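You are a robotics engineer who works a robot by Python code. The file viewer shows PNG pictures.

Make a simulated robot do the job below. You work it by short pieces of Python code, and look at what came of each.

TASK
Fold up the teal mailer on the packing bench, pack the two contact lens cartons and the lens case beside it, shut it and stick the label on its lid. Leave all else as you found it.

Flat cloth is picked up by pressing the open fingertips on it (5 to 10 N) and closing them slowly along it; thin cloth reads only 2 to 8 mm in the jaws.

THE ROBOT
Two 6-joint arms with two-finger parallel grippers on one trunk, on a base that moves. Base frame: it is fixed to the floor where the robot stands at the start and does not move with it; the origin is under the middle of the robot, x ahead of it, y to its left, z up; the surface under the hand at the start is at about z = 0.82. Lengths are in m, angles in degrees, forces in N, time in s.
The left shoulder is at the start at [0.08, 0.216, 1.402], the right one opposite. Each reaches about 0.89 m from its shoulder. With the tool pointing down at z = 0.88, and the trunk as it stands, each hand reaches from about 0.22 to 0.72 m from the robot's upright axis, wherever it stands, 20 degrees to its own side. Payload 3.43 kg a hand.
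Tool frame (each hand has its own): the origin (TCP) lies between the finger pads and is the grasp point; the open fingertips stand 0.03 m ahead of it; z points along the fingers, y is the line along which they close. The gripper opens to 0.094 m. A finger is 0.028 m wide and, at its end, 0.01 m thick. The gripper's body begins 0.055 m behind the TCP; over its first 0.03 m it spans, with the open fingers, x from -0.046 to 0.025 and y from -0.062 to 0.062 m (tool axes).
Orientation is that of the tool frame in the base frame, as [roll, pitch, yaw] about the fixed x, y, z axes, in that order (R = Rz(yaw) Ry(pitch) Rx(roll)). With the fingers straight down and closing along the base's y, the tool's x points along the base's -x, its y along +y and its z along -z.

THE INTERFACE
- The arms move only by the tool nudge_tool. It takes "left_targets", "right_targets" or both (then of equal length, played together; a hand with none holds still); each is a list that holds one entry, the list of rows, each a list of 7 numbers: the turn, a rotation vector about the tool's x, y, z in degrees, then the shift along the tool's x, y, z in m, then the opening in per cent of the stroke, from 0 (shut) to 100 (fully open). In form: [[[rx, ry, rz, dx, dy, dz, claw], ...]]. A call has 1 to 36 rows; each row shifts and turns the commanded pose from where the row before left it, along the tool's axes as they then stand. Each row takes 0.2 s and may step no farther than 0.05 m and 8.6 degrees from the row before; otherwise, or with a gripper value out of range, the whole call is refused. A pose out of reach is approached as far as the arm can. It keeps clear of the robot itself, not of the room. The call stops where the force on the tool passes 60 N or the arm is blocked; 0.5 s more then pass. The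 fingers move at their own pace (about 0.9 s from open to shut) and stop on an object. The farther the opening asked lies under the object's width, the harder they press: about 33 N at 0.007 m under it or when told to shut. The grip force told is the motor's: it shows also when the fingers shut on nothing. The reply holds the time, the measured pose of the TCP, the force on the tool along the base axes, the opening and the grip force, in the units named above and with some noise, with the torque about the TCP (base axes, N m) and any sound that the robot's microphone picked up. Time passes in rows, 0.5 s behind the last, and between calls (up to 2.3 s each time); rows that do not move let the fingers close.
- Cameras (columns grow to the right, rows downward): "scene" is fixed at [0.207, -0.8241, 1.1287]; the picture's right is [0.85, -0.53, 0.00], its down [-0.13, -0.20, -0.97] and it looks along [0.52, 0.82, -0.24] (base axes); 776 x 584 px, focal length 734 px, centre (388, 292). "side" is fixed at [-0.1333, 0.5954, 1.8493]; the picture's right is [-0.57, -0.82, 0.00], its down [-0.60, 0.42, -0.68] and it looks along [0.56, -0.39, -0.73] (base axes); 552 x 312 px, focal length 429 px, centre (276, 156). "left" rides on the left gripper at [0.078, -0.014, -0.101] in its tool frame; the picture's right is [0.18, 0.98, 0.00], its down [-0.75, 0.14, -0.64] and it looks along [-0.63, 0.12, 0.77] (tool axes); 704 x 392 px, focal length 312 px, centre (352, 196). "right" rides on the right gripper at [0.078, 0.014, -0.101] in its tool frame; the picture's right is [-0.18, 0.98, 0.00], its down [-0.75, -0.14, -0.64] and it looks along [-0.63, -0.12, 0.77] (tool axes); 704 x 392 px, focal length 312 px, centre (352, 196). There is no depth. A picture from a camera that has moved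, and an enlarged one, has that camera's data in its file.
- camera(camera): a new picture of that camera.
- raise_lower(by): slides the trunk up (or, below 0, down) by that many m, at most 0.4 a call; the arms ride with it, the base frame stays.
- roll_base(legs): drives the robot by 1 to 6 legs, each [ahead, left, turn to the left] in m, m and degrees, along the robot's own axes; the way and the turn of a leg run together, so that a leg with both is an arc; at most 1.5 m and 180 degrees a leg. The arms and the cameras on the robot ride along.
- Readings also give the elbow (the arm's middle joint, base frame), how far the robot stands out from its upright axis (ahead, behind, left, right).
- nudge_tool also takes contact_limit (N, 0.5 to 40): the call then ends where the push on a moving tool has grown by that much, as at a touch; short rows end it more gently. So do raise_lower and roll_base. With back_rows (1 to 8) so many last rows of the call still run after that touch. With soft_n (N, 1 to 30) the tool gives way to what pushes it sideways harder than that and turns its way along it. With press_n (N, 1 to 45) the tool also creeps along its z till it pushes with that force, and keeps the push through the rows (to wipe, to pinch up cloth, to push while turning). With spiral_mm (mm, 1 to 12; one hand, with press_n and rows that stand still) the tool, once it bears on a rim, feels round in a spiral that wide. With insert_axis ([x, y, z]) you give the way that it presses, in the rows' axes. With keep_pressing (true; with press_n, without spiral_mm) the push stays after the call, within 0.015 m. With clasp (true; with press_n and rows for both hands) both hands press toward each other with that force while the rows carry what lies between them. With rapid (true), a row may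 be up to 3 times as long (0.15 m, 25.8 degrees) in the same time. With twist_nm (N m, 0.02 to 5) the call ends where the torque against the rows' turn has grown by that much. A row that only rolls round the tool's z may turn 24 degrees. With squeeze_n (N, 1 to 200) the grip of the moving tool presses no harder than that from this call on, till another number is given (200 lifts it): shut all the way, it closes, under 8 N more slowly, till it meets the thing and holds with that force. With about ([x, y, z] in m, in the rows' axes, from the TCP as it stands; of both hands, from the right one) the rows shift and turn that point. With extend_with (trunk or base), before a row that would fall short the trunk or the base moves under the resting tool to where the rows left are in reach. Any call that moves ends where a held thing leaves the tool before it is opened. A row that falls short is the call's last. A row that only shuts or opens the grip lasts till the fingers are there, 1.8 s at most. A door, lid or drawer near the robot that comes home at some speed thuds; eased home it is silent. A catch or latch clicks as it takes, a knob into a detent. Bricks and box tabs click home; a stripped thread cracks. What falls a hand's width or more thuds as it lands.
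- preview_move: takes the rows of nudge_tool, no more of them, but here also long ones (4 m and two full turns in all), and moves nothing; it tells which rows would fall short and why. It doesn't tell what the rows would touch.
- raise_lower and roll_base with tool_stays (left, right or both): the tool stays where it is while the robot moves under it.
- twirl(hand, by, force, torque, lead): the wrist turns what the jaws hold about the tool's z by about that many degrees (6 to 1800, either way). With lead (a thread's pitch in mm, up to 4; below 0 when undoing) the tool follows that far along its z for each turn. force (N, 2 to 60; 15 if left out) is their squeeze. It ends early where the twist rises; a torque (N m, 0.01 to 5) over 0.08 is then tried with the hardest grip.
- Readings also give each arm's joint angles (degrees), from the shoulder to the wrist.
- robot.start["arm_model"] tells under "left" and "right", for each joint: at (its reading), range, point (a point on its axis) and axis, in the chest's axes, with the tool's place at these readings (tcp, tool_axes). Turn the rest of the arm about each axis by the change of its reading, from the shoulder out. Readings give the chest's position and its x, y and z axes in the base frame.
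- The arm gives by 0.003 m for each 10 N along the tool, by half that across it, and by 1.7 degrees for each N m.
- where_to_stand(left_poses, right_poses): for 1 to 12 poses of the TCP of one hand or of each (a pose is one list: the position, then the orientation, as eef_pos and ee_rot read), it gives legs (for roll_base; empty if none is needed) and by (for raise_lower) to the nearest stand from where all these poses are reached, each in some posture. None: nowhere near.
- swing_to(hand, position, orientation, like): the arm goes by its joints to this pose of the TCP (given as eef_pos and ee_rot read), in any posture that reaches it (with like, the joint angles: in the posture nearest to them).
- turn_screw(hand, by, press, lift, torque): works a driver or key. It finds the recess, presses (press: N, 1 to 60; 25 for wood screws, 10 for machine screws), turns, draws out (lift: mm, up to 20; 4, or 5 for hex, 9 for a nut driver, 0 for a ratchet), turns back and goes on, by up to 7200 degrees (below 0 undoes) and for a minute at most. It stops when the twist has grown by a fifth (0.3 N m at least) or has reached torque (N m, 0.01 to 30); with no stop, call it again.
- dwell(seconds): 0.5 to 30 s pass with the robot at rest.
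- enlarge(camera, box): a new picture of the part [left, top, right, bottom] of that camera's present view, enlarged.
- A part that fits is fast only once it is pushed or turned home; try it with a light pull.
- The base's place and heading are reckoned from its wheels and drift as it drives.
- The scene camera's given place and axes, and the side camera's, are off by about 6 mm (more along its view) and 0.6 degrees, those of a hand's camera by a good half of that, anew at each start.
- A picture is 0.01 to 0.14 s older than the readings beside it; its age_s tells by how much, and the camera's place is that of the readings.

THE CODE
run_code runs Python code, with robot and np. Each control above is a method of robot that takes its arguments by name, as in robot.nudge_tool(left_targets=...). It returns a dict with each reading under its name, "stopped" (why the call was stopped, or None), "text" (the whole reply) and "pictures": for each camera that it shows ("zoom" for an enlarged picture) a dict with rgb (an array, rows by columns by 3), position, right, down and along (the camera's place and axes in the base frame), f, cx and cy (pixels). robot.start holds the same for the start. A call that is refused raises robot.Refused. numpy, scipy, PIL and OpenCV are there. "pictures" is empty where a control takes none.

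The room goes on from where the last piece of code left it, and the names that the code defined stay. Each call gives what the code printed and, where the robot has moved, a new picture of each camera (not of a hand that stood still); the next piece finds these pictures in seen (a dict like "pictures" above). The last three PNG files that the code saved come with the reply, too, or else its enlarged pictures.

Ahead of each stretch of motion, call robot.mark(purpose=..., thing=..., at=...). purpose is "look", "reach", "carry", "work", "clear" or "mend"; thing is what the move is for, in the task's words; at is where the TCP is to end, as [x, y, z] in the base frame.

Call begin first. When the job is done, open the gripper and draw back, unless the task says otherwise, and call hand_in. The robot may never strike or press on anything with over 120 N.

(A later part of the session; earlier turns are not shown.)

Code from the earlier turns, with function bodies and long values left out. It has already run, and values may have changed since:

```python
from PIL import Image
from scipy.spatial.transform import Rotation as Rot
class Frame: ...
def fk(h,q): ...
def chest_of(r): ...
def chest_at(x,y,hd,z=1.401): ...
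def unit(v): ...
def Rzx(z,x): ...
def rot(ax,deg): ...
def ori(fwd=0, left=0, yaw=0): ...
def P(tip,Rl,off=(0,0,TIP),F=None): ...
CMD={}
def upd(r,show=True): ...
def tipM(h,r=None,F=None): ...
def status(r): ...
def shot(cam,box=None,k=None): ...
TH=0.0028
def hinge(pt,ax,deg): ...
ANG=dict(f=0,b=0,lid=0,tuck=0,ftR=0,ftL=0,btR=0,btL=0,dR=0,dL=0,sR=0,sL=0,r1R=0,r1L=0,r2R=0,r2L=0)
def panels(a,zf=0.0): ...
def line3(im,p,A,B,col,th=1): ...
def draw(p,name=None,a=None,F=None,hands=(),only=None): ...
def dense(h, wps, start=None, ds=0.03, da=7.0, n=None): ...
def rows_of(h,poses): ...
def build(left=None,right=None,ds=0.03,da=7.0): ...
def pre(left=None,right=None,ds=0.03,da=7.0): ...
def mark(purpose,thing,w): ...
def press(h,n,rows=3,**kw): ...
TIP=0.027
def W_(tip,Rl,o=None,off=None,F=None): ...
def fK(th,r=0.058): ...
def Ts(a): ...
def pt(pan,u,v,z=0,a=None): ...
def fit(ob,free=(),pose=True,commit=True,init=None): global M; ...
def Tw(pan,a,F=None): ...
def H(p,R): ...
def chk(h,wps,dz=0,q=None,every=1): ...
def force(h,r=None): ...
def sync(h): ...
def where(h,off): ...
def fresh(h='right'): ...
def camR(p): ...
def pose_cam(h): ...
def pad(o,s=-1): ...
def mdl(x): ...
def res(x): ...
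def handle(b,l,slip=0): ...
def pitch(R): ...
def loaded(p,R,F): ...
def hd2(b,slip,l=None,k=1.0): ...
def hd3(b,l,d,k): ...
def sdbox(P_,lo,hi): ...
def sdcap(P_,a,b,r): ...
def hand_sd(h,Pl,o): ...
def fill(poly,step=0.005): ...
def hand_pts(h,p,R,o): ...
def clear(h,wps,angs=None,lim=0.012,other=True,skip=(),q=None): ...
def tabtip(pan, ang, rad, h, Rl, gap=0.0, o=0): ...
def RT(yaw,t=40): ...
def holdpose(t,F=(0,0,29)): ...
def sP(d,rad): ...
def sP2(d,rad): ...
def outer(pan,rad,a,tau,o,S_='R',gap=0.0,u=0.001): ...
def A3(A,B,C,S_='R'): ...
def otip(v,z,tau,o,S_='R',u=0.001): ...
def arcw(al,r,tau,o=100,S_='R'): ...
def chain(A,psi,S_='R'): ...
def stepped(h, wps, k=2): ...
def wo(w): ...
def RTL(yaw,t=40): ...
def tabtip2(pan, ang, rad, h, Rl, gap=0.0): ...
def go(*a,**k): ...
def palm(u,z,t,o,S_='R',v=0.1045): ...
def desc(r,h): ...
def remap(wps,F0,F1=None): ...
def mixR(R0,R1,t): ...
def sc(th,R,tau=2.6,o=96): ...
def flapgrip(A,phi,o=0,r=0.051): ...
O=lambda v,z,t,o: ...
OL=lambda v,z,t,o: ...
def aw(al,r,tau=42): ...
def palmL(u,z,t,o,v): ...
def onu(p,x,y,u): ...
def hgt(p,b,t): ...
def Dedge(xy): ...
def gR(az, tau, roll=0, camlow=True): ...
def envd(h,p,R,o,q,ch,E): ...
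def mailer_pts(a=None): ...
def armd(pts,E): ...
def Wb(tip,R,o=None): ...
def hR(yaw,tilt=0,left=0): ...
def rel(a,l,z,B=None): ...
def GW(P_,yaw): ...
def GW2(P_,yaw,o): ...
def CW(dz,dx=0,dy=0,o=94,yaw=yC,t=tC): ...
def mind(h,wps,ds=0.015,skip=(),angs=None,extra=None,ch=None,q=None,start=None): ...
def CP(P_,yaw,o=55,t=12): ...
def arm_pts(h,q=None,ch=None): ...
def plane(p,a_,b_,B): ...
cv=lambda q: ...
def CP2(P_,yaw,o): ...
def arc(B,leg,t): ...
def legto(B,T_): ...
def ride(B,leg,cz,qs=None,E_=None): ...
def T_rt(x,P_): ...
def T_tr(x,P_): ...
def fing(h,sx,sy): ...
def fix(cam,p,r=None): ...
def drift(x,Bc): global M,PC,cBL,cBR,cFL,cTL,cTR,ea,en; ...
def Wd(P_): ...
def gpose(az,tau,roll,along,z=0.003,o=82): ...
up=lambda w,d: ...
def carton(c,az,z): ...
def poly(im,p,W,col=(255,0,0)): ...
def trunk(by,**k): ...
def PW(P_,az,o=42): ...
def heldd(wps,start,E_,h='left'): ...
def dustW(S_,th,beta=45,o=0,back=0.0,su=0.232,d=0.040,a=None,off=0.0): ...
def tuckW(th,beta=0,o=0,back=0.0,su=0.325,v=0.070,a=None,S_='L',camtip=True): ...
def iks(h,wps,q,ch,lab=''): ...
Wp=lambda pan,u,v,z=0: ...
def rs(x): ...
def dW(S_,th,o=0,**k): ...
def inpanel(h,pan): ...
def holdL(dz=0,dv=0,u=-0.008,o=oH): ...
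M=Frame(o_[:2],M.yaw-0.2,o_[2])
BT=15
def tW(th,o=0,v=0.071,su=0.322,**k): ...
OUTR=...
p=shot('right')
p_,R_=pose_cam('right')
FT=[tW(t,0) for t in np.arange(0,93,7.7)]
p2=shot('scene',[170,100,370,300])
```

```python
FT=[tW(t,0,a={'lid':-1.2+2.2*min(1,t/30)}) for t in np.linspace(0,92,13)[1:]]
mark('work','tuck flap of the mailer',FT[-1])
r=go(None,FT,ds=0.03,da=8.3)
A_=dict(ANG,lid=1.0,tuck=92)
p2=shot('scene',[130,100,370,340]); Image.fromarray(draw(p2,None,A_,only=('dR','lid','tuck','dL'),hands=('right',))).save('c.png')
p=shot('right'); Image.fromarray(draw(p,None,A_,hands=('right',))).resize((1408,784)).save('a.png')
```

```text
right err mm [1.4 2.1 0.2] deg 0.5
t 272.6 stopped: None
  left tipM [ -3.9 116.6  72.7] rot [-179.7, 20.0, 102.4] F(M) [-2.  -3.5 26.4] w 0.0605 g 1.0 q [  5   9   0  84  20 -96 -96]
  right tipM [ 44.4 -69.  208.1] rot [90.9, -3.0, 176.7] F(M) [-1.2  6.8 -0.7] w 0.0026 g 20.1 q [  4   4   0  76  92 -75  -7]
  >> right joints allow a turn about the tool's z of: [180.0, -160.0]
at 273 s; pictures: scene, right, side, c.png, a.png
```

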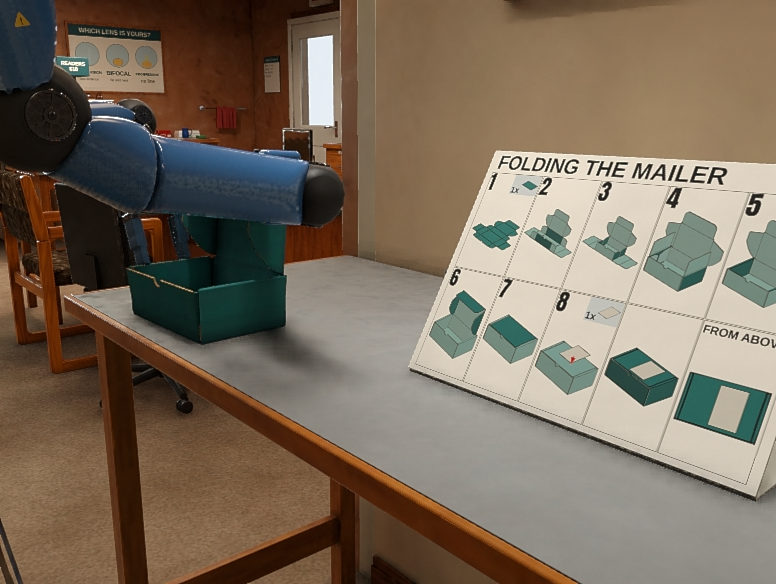

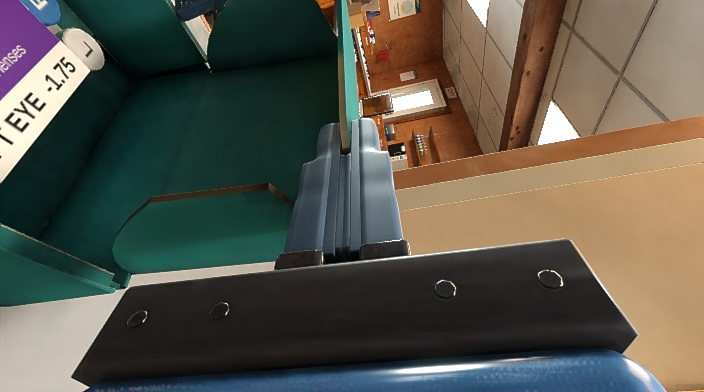

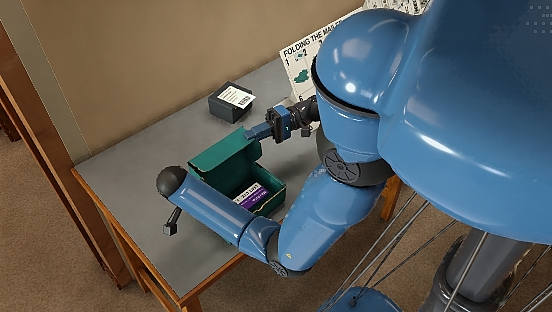

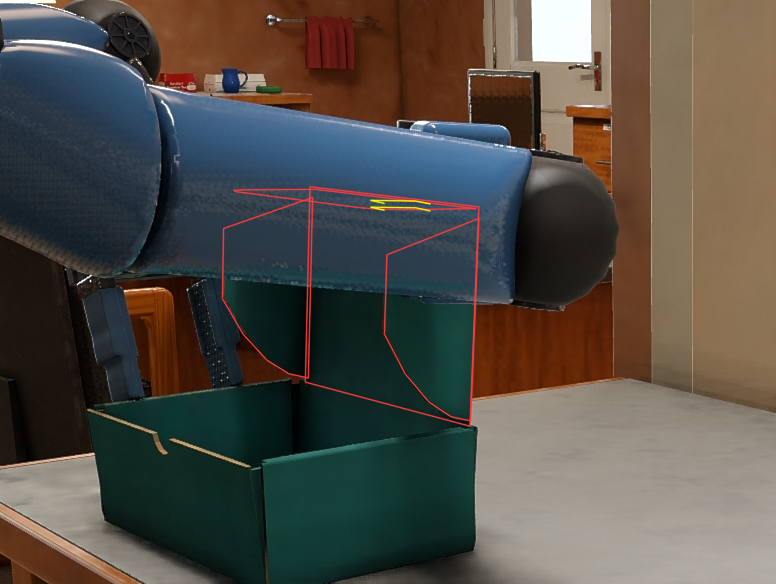

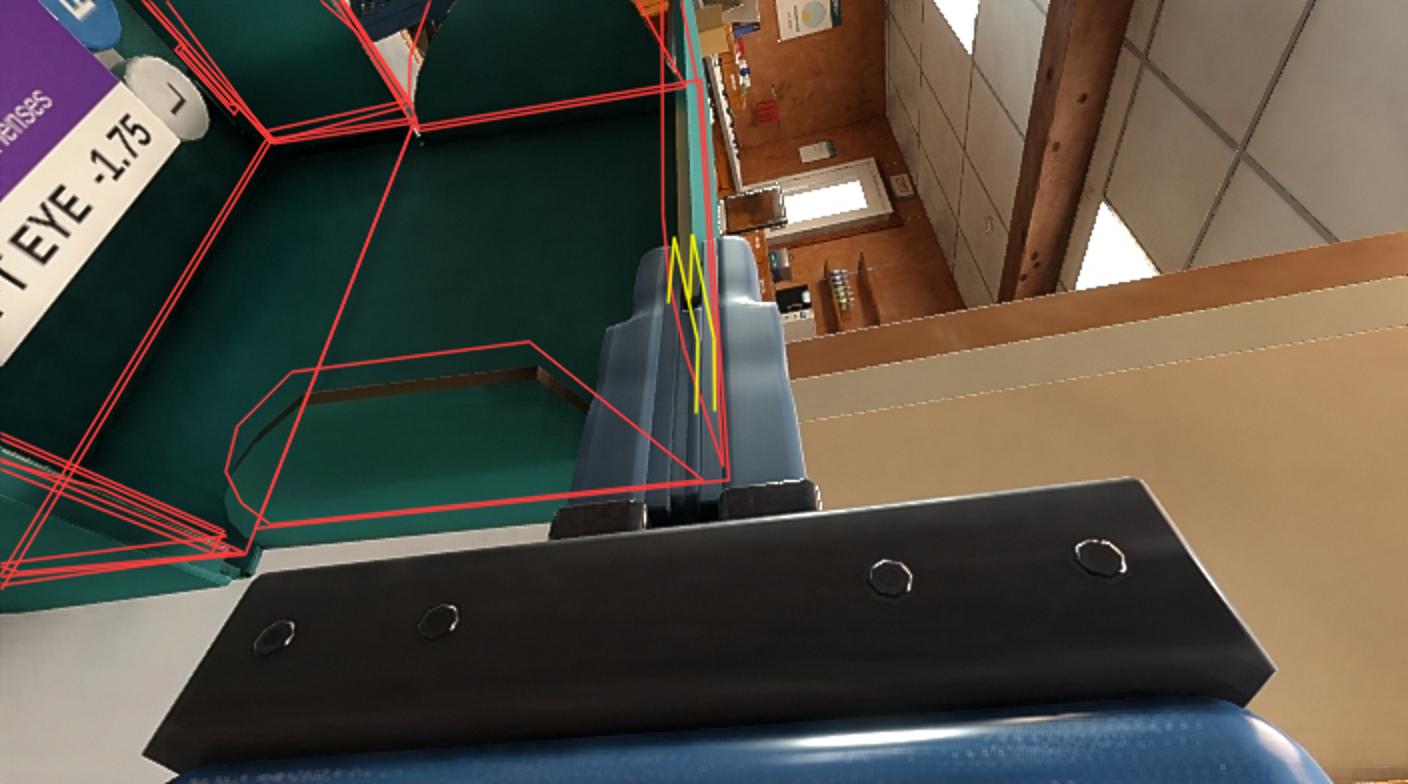

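```python
def VR(phi,beta):
    f=np.radians(phi); b=np.radians(beta); a=np.array([-np.sin(f),0,np.cos(f)]); v=np.array([0,1.,0])
    z=np.cos(b)*v-np.sin(b)*a; x=np.cos(b)*a+np.sin(b)*v
    return np.stack([x,np.cross(z,x),z],1)
def angs(al,th,b=88): return dict(ANG,b=b,lid=180-b-al,tuck=th)
def halfw(o): return 0.094*o/200+0.0005
def VW(al,s1,phi,o,beta=20,v=-0.062,b=88,gap=0):
    c=pt('lid',0.277-s1,v,-TH-gap,angs(al,0,b))
    return W_(c,VR(phi,beta),o,(-0.0135,halfw(o),TIP-0.001))
def VV(al,th,s1,s2,beta=20,v=-0.062,b=86,pr=False):
    a=angs(al,th,b); c1=pt('lid',0.277-s1,v,-TH,a); c2=pt('tuck',0.277+s2,v,-TH,a); d=c1-c2
    w=np.linalg.norm(d); phi=np.degrees(np.arctan2(d[2],d[0])); o=wo(w)
    if pr: print('al',al,'th',th,'w %.1f phi %.1f'%(w*1000,phi),'near',np.round(c2*1000,1),'tucktip',np.round(pt('tuck',0.346,0,-TH,a)*1000,1))
    return W_(c1,VR(phi,beta),o,(-0.0135,halfw(o),TIP-0.001))
LA={'lid':1.0}
REL=[tW(84,0,a=LA),tW(76,8,a=LA),tW(68,26,a=LA),tW(61,26,v=0.083,a=LA),tW(56,30,v=0.108,a=LA)]
HK=VW(97,0.018,3,100,b=84.2,gap=0.010)
HK0=VW(97,0.018,3,100,b=84.2,gap=0.010,v=-0.108)
def mixw(a,b,t,o=None):
    rv=Rot.from_matrix(a[1].T@b[1]).as_rotvec(); return (a[0]+(b[0]-a[0])*t,a[1]@Rot.from_rotvec(rv*t).as_matrix(),a[2]+(b[2]-a[2])*t if o is None else o)
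mid=mixw(REL[-1],HK0,0.5,100); mid=(mid[0]+M.R@[0,-0.008,0],mid[1],100)
for w in REL+[mid,HK0,HK]: print(np.round(M.l(w[0]+w[1]@[0,0,TIP])*1000,1),w[2])
q=mind('right',[mid,HK0,HK],start=REL[-1],angs={'tuck':56}) if True else None
clear('right',REL,angs=[dict(tuck=t,lid=1) for t in(84,76,66,57,56)])
for al,th,s1,s2 in((42,62,0.022,0.05),(38,80,0.04,0.046),(34,100,0.055,0.042),(28,100,0.055,0.042),(22,100,0.055,0.042)): VV(al,th,s1,s2,pr=True)
```

```text
[ 43.5 -71.  214.2] 0
[ 45.1 -71.  220.3] 8
[ 47.6 -71.  226. ] 26
[ 50.3 -83.  230.8] 26
[  52.7 -108.   233.9] 30
[  53.8 -113.2  214.3] 100
[  53.8 -102.4  195.8] 100
[ 53.8 -56.4 195.8] 100
Traceback (most recent call last):
  File "code184", line 23, in <module>
    q=mind('right',[mid,HK0,HK],start=REL[-1],angs={'tuck':56}) if True else None
      ~~~~^^^^^^^^^^^^^^^^^^^^^^^^^^^^^^^^^^^^^^^^^^^^^^^^^^^^^
  File "code135", line 7, in mind
    D=dense(h,wps,start=start,ds=ds,da=4); q=LAST[h+'_joint angles'] if q is None else q; ch=ch or chest_of(LAST); a=dict(ANG,**(angs or {}))
  File "code12", line 6, in dense
    p,R=start or CMD[h]; o=OPEN[h]; out=[]
    ^^^
ValueError: too many values to unpack (expected 2)
at 273 s; pictures: none, as the robot has not moved
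```

```python
q=mind('right',[REL[-1],mid,HK0,HK],start=REL[-1][:2],angs={'tuck':56})
clear('right',REL,angs=[dict(tuck=t,lid=1) for t in(84,76,66,57,56)])
SEQ=((42,62,0.022,0.05),(38,80,0.04,0.046),(34,100,0.055,0.042),(28,100,0.055,0.042),(22,100,0.055,0.042))
for al,th,s1,s2 in SEQ: VV(al,th,s1,s2,pr=True)
als=[90,75,60,45]
clear('right',[VW(a,0.018,3,100) for a in als]+[VV(*s) for s in SEQ]+[VW(a,0.05,0,100) for a in(15,0)],angs=[angs(a,56) for a in als]+[angs(s[0],s[1],86) for s in SEQ]+[angs(15,90),angs(0,86)],lim=0.025,skip=('lid',))
```

```text
19 steps; fing-lid 8@17, fing-tuck 8@17, fing-dR 9@17, body-tuck 34@18 | q [  1  13   0  76  70 -87  87]
0 q [  4   4   0  79  89 -76   4]  low 162 fing-tuck -0, fing-dR 10
1 q [  4   4   0  82  86 -76  15]  low 171 fing-tuck 4, fing-dR 12
2 q [  4   4   0  83  84 -77  25]  low 180 fing-tuck 10, fing-dR 11
3 q [  6   5   0  84  82 -80  34]  low 188 fing-tuck 8
4 q [  9   6   0  85  81 -84  40]  low 195 
al 42 th 62 w 64.8 phi 1.9 near [-72.5 -62.  146.5] tucktip [-90.3   0.  140. ]
al 38 th 80 w 67.8 phi 5.3 near [-66.1 -62.  125.4] tucktip [-83.2   0.  110. ]
al 34 th 100 w 65.3 phi 7.2 near [-54.8 -62.  109.8] tucktip [-65.8   0.   85.1]
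al 28 th 100 w 65.3 phi 13.2 near [-58.  -62.   96.1] tucktip [-66.3   0.   70.4]
al 22 th 100 w 65.3 phi 19.2 near [-59.7 -62.   82.1] tucktip [-65.3   0.   55.7]
0 q [  1   8   0  83  70 -87  89]  low 188 fing-tuck -0, fing-dR 0
1 q [  1   3   0  88  70 -87  90]  low 185 fing-tuck 5, fing-dR 3
2 q [  1  -1   0  91  70 -86  88]  low 174 fing-tuck 9, fing-dR 6
3 q [  0  -4   0  92  70 -85  86]  low 156 fing-tuck 13, fing-dR 8
4 q [  1  -1   0  87  70 -85  86]  low 151 fing-tuck 1, fing-dR 9
5 q [  1   0   0  83  71 -83  79]  low 130 fing-tuck 0, fing-dR 9
6 q [  1   1   0  78  71 -81  74]  low 114 fing-tuck 1, fing-dR 9
7 q [  0   0   0  77  72 -79  66]  low 100 fing-f 23, fing-tuck 1, fing-dR 9
8 q [  0  -1   0  76  74 -76  58]  low 85 fing-f 9, fing-tuck 1, fing-ftR 19, fing-dR 9, fing-sR 18, fing-r1R 16, fing-r2R 16
9 q [  0  -1   0  78  71 -83  78]  low 101 fing-dR 11
10 q [  0   0   0  72  72 -81  74]  low 80 fing-ftR 23, fing-dR 11, fing-sR 14, fing-r1R 11, fing-r2R 11
at 273 s; pictures: none, as the robot has not moved
```

```python
REL=[tW(84,0,a=LA),tW(76,8,a=LA),tW(68,26,a=LA),tW(61,26,v=0.086,a=LA),tW(54,34,v=0.114,a=LA)]
HK0=VW(97,0.018,3,100,b=84.2,gap=0.011,v=-0.110); HK=VW(97,0.018,3,100,b=84.2,gap=0.011)
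mid=mixw(REL[-1],HK0,0.5,100); mid=(mid[0]+M.R@[0,-0.008,0],mid[1],100)
mind('right',[REL[-1],mid,HK0,HK],start=REL[-1][:2],angs={'tuck':56},q=np.array([9,6,0,85,81,-84,40.]))
mark('reach','lid of the mailer',HK0)
r=go(None,REL+[mid,HK0],ds=0.03,da=8.3,allow=True)
ANG['tuck']=56
p=shot('right'); Image.fromarray(draw(p,None,hands=('right',))).resize((1408,784)).save('a.png')
p_,R_=pose_cam('right'); print(np.round(M.l(p_+R_@[0,0,TIP])*1000,1), np.round(M.l(CMD['right'][0]+CMD['right'][1]@[0,0,TIP])*1000,1))
```

```text
17 steps; fing-tuck 9@14, fing-lid 9@15, fing-dR 10@14, body-tuck 34@16 | q [  1  13   0  76  70 -87  87]
right err mm [ 3.5 -1.3  1.5] deg 0.3
t 275.3 stopped: None
  left tipM [ -3.8 116.8  72.7] rot [-179.7, 19.7, 102.4] F(M) [-1.3  0.1 26.5] w 0.0605 g 0.7 q [  5   9   0  84  20 -96 -96]
  right tipM [  58.4 -105.8  197.1] rot [172.0, -69.8, 109.5] F(M) [ 0.1 -0.   0.5] w 0.0942 g 0.0 q [  7  14   0  75  70 -92  85]
  >> right joints allow a turn about the tool's z of: [80.0, -250.0]
[  60.1 -105.6  195.7] [  54.8 -104.4  195.7]
at 275 s; pictures: scene, right, side, a.png
```

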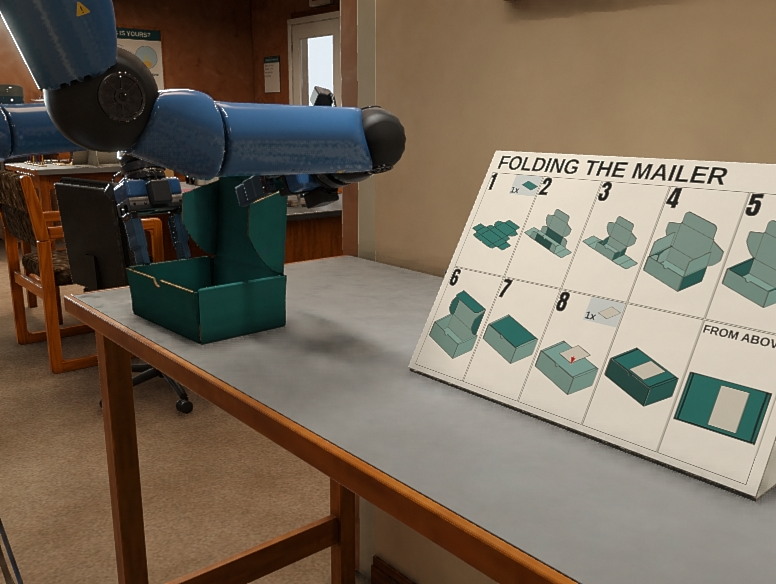

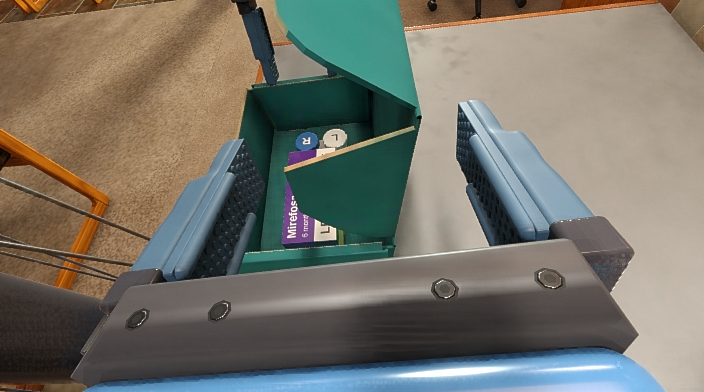

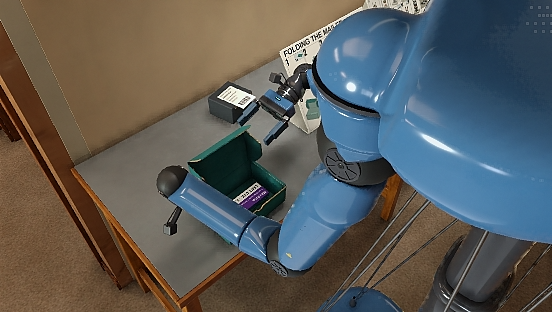

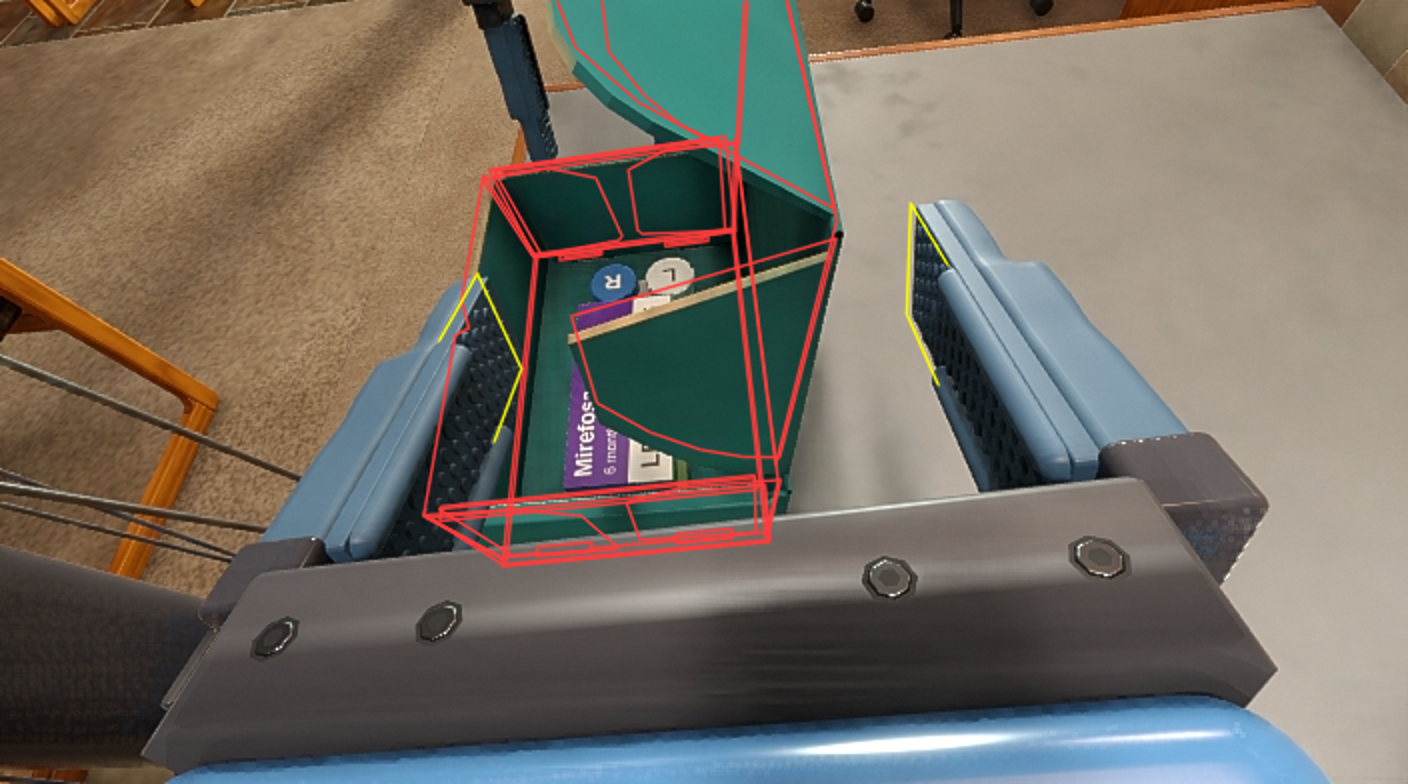

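```python
pa=shot('right',[220,60,450,290],k=4); Image.fromarray(np.asarray(pa['rgb']).astype(np.uint8)).save('a.png'); Image.fromarray(draw(pa,None)).save('b.png'); print(pa['rgb'].shape)
ps=shot('scene',[110,170,320,360]); Image.fromarray(draw(ps,None,only=('dR','lid','tuck','dL','f','b','sR','sL'))).save('c.png')
```

```text
(920, 920, 3)
at 275 s; pictures: a.png, b.png, c.png
```

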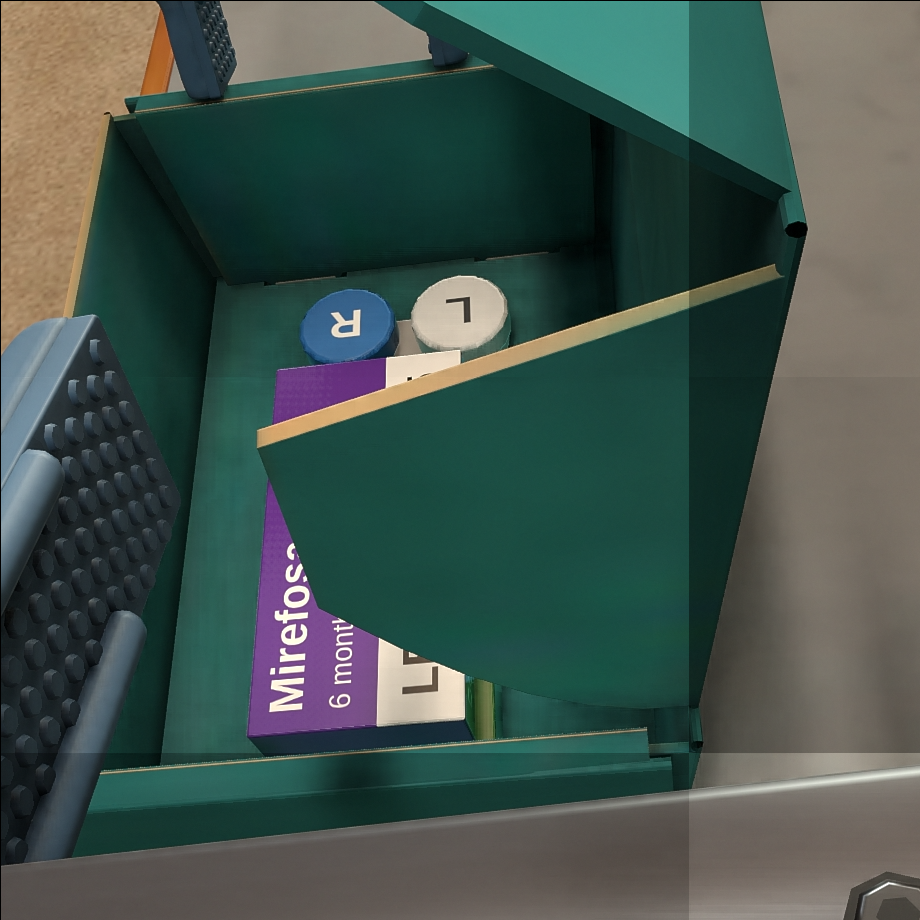

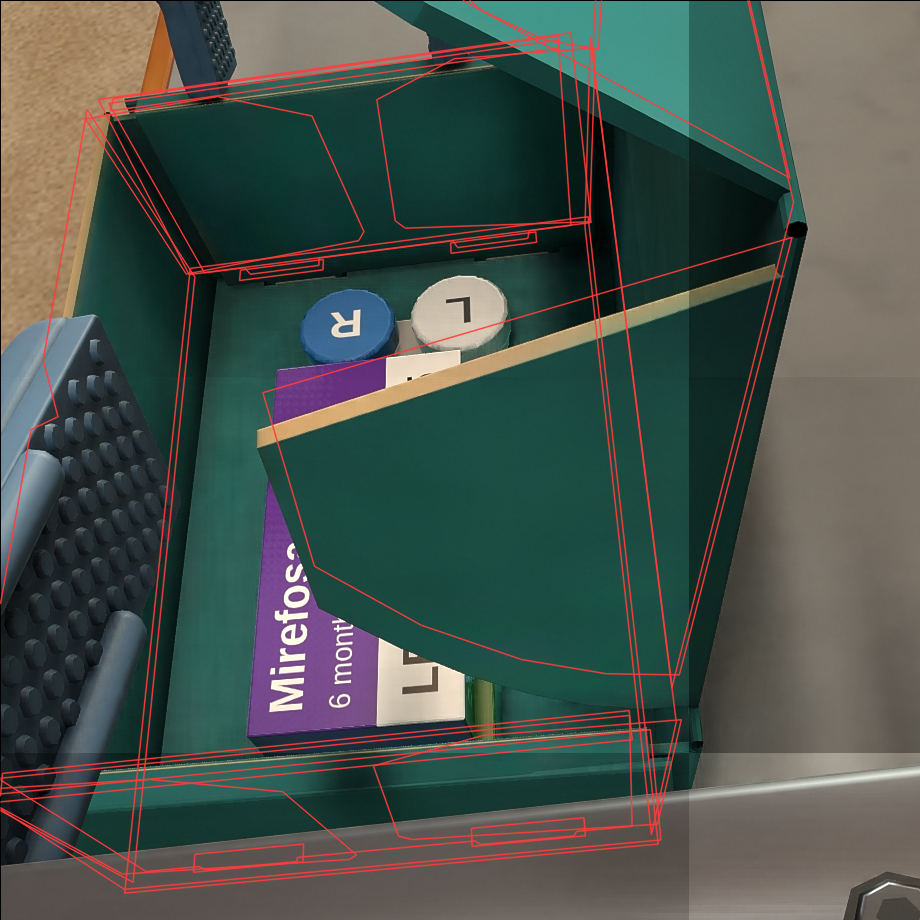

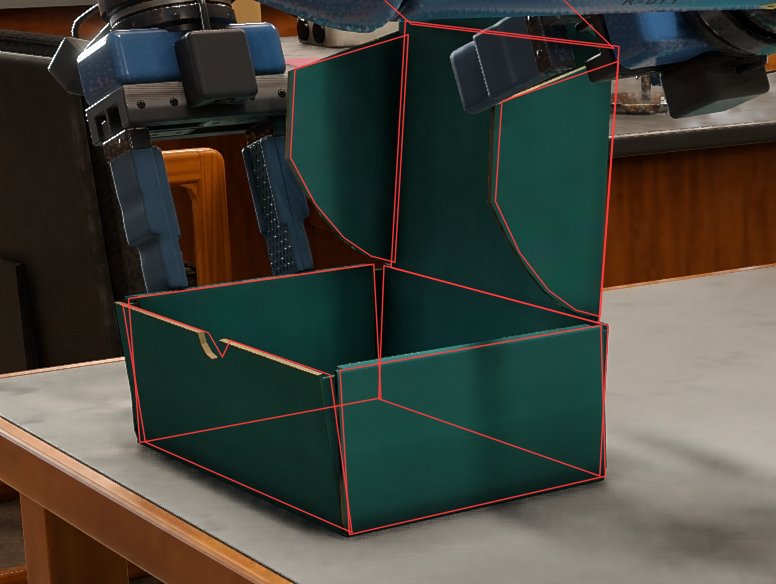

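```python
M=Frame(M.w(np.array([0.001,-0.0015,0]))[:2],M.yaw,M.o[2])
ANG['dR']=87.3
HKa=VW(97,0.018,3,100,b=84.2,gap=0.009,v=-0.085); HKb=VW(95,0.018,3,100,b=85,gap=0.002,v=-0.064)
ARC=[VW(a,0.018,3,100) for a in(86,77,68)]
mark('work','lid of the mailer',ARC[-1])
r=go(None,[HKa,HKb]+ARC,ds=0.018,da=8.3)
A_=angs(68,56)
p=shot('right'); Image.fromarray(draw(p,None,A_,hands=('right',))).resize((1408,784)).save('a.png')
ps=shot('scene',[110,170,320,360]); Image.fromarray(draw(ps,None,A_,only=('dR','lid','tuck','dL','f','b','sR','sL'))).save('c.png')
p_,R_=pose_cam('right'); print(np.round(M.l(p_+R_@[0,0,TIP])*1000,1), np.round(M.l(CMD['right'][0]+CMD['right'][1]@[0,0,TIP])*1000,1))
```

```text
right err mm [3.3 0.7 1.1] deg 0.1
t 277.6 stopped: None
  left tipM [ -4.8 118.4  72.7] rot [-179.7, 19.8, 102.3] F(M) [-1.7 -0.2 26.4] w 0.0605 g 0.7 q [  5   9   0  84  20 -96 -96]
  right tipM [-15.2 -55.7 191.7] rot [171.5, -69.9, 110.1] F(M) [ 1.6 -1.2  0.3] w 0.0942 g 0.0 q [  1   2   0  90  70 -87  90]
  >> right joints allow a turn about the tool's z of: [80.0, -260.0]
[-12.4 -56.5 189.6] [-18.4 -56.4 190.5]
at 278 s; pictures: scene, right, side, a.png, c.png
```

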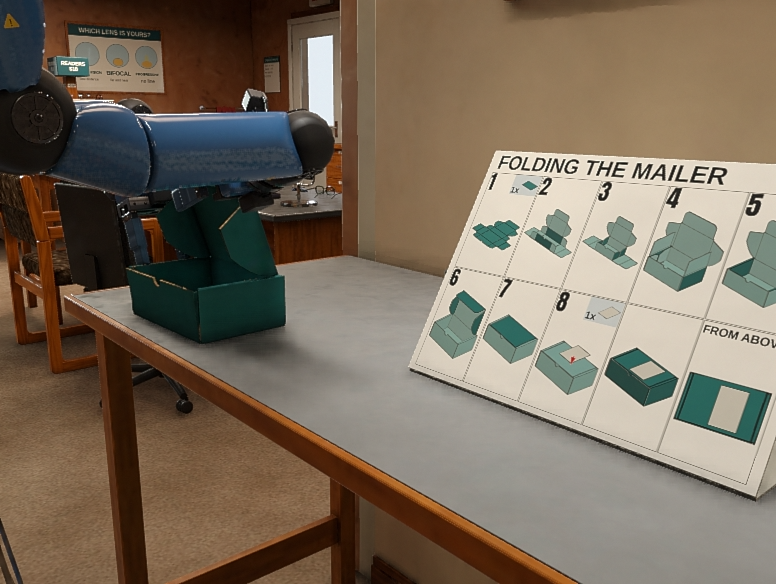

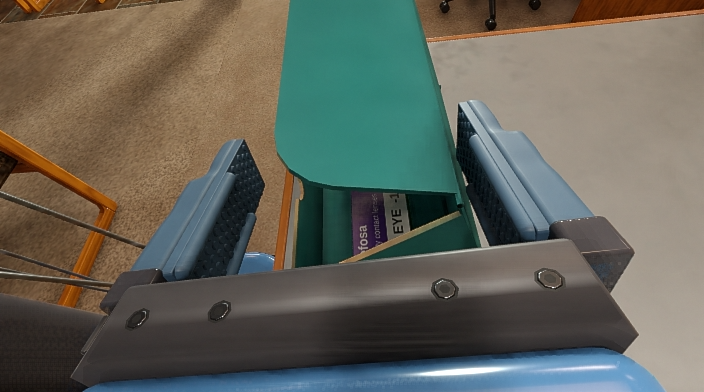

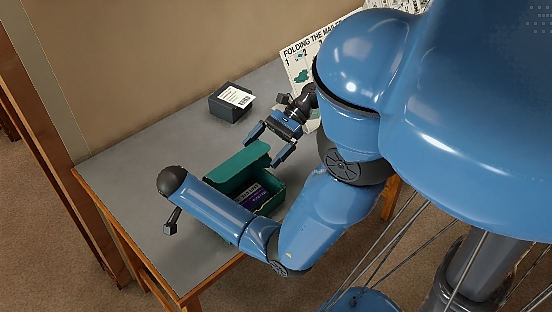

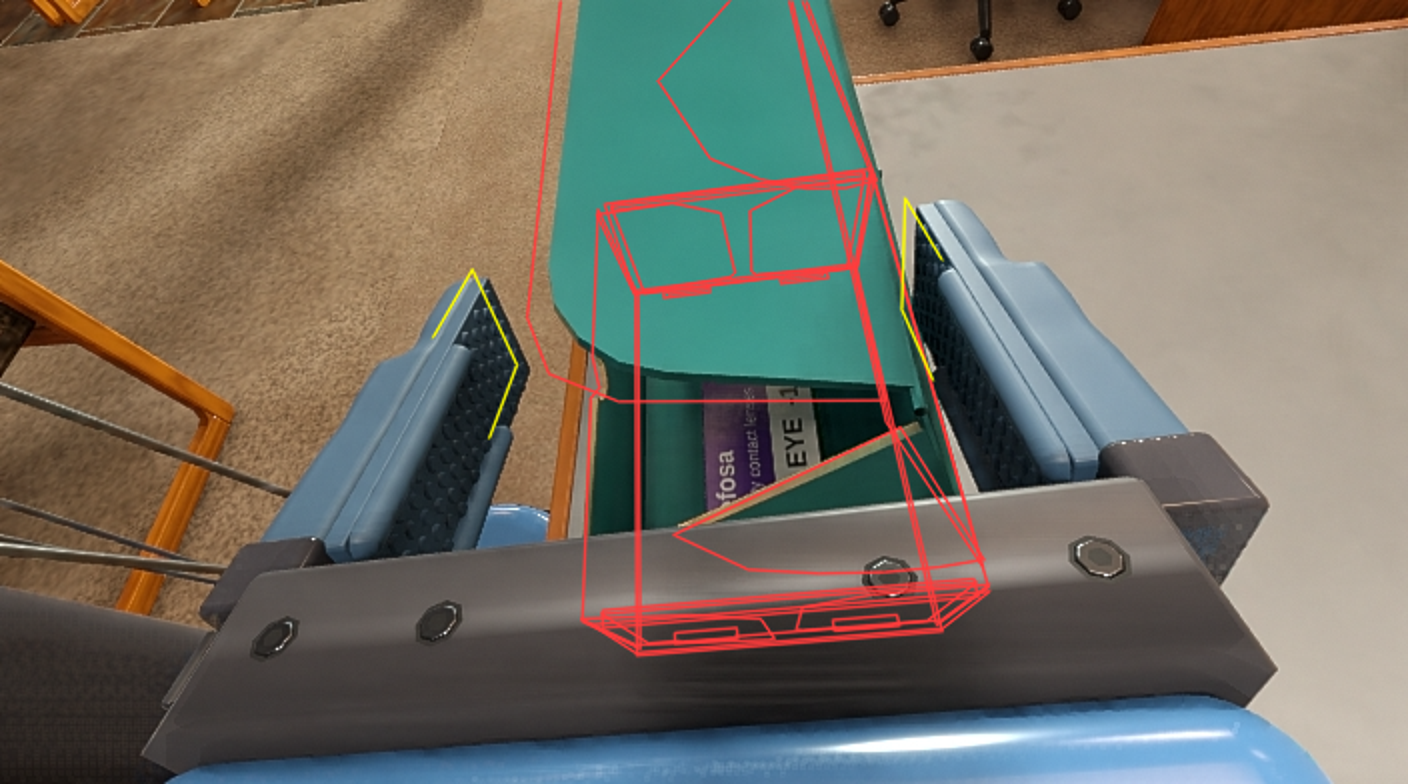

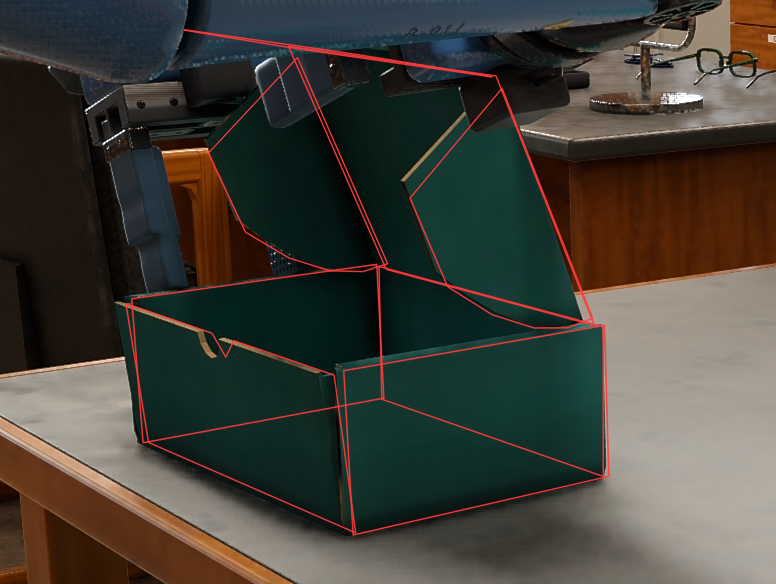

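```python
p_,R_=pose_cam('right'); CMD['right']=(CMD['right'][0]+(p_-CMD['right'][0])*0.85,CMD['right'][1])
ARC=[VW(a,0.018,f,100,b=92) for a,f in((66,2),(59,-2),(52,-5),(46,-8))]
mark('work','lid of the mailer',ARC[-1])
r=go(None,ARC,ds=0.012,da=8.3,contact_limit=8)
A_=angs(46,56,92)
p=shot('right'); Image.fromarray(draw(p,None,A_,hands=('right',))).resize((1408,784)).save('a.png')
ps=shot('scene',[110,170,320,360]); Image.fromarray(draw(ps,None,A_,only=('dR','lid','tuck','dL','f','b','sR','sL'))).save('c.png')
p_,R_=pose_cam('right'); print(np.round(M.l(p_+R_@[0,0,TIP])*1000,1), np.round(M.l(CMD['right'][0]+CMD['right'][1]@[0,0,TIP])*1000,1))
```

```text
right err mm [-2.2  0.8  1.1] deg 0.3
t 279.9 stopped: None
  left tipM [ -4.8 118.1  72.7] rot [-179.7, 19.8, 102.0] F(M) [-1.  -1.4 26.6] w 0.0605 g 1.2 q [  5   9   0  84  20 -96 -96]
  right tipM [-60.3 -55.5 177.2] rot [-157.2, -68.8, 80.7] F(M) [1.9 0.3 1.3] w 0.0942 g 0.0 q [  1  -3   0  92  70 -90  98]
  >> right joints allow a turn about the tool's z of: [70.0, -270.0]
[-59.1 -56.9 175.4] [-58.1 -56.4 175.9]
at 280 s; pictures: scene, right, side, a.png, c.png
```

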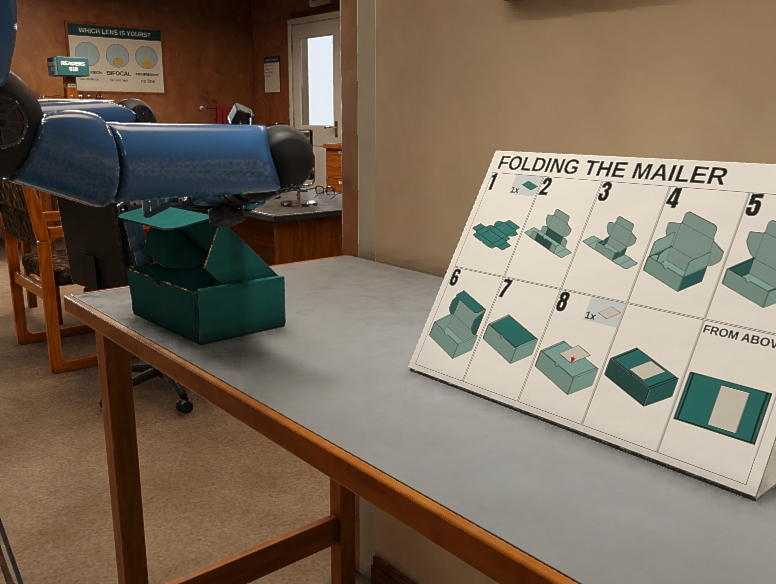

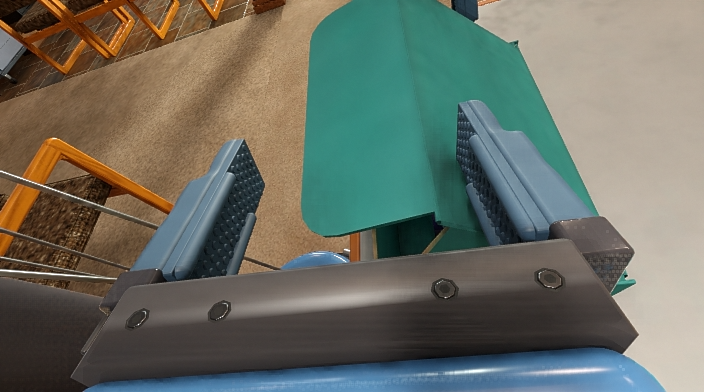

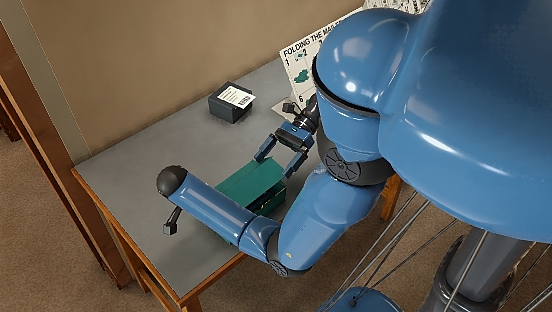

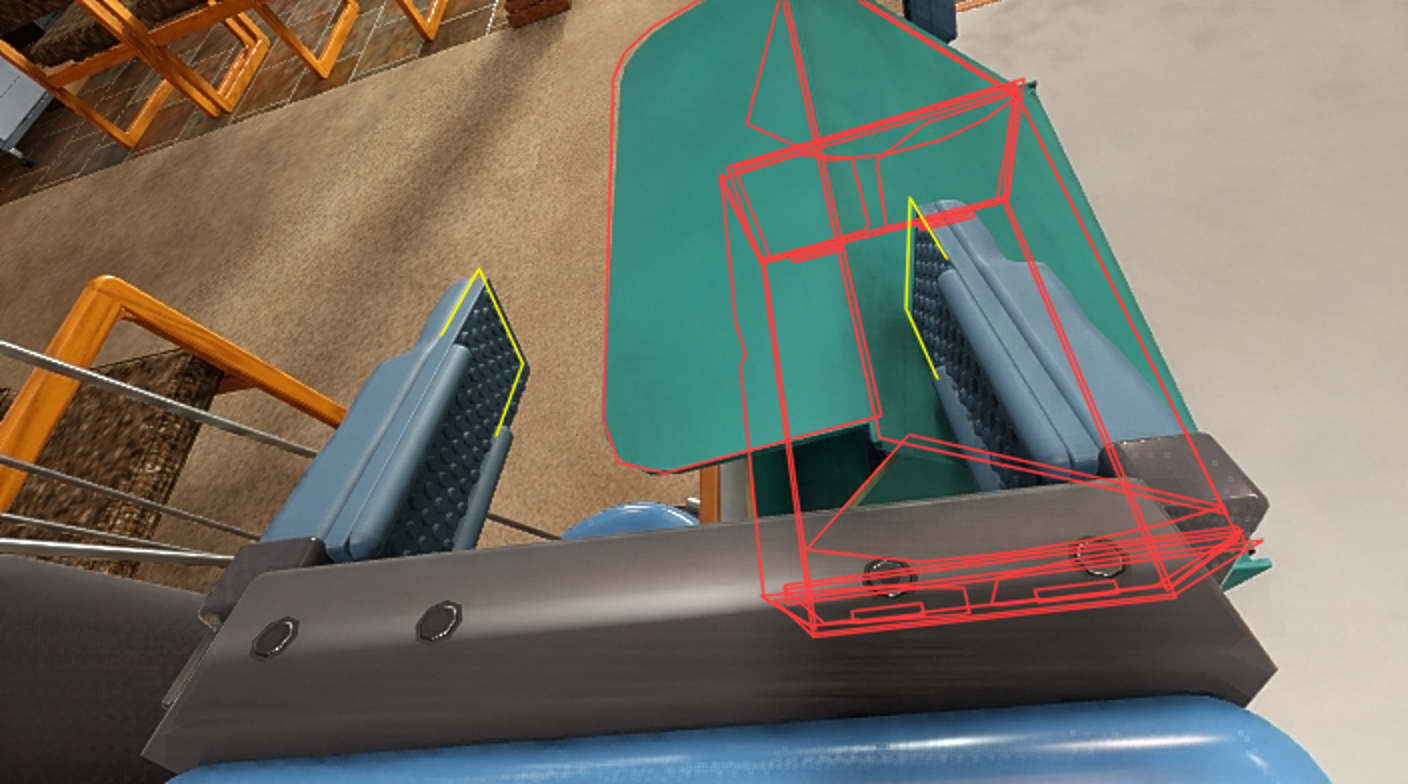

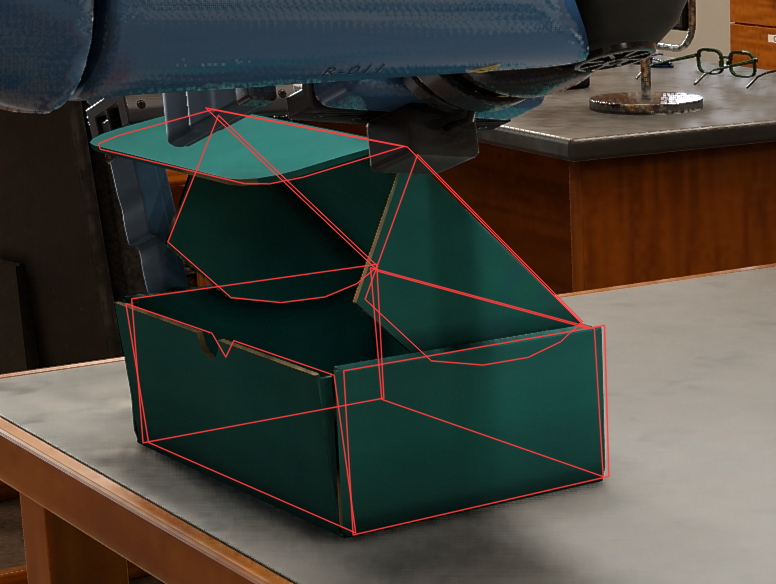

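```python
w1=VW(42,0.019,-8,wo(0.072),b=92); w2=VW(38.5,0.020,-8,wo(0.066),b=92)
w3=VV(36.5,76,0.037,0.046,b=90,pr=True); w4=VV(34,96,0.053,0.042,b=88,pr=True)
w3=(w3[0],w3[1],w2[2]); w4=(w4[0],w4[1],w2[2])
mark('work','tuck flap of the mailer',w4)
r=go(None,[w1,w2,w3,w4],ds=0.008,da=3,contact_limit=14)
A_=angs(34,96,88)
p=shot('right'); Image.fromarray(draw(p,None,A_,hands=('right',))).resize((1408,784)).save('a.png')
ps=shot('scene',[110,200,310,360]); Image.fromarray(draw(ps,None,A_,only=('dR','lid','tuck','dL','f','b','sR','sL'))).save('c.png')
p_,R_=pose_cam('right'); print(np.round(M.l(p_+R_@[0,0,TIP])*1000,1), np.round(M.l(CMD['right'][0]+CMD['right'][1]@[0,0,TIP])*1000,1))
```

```text
al 36.5 th 76 w 67.4 phi 6.2 near [-74.7 -62.  124.3] tucktip [-92.4   0.  109.7]
al 34 th 96 w 66.2 phi 6.9 near [-60.  -62.  111.3] tucktip [-72.7   0.   87.4]
right err mm [-3.6 -0.9  2. ] deg 0.6
t 282.7 stopped: None
  left tipM [ -4.8 118.1  72.7] rot [-179.8, 19.8, 102.1] F(M) [-0.  -1.  24.4] w 0.0605 g 0.3 q [  5   9   0  84  20 -96 -96]
  right tipM [-32.4 -57.3 129.7] rot [161.4, -69.4, 119.6] F(M) [-3.5  0.1  2.7] w 0.0656 g 1.2 q [  1   0   0  80  71 -82  75]
  >> right joints allow a turn about the tool's z of: [90.0, -240.0]
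[-29.9 -56.3 127.7] [-28.7 -56.4 127.5]
at 283 s; pictures: scene, right, side, a.png, c.png
```

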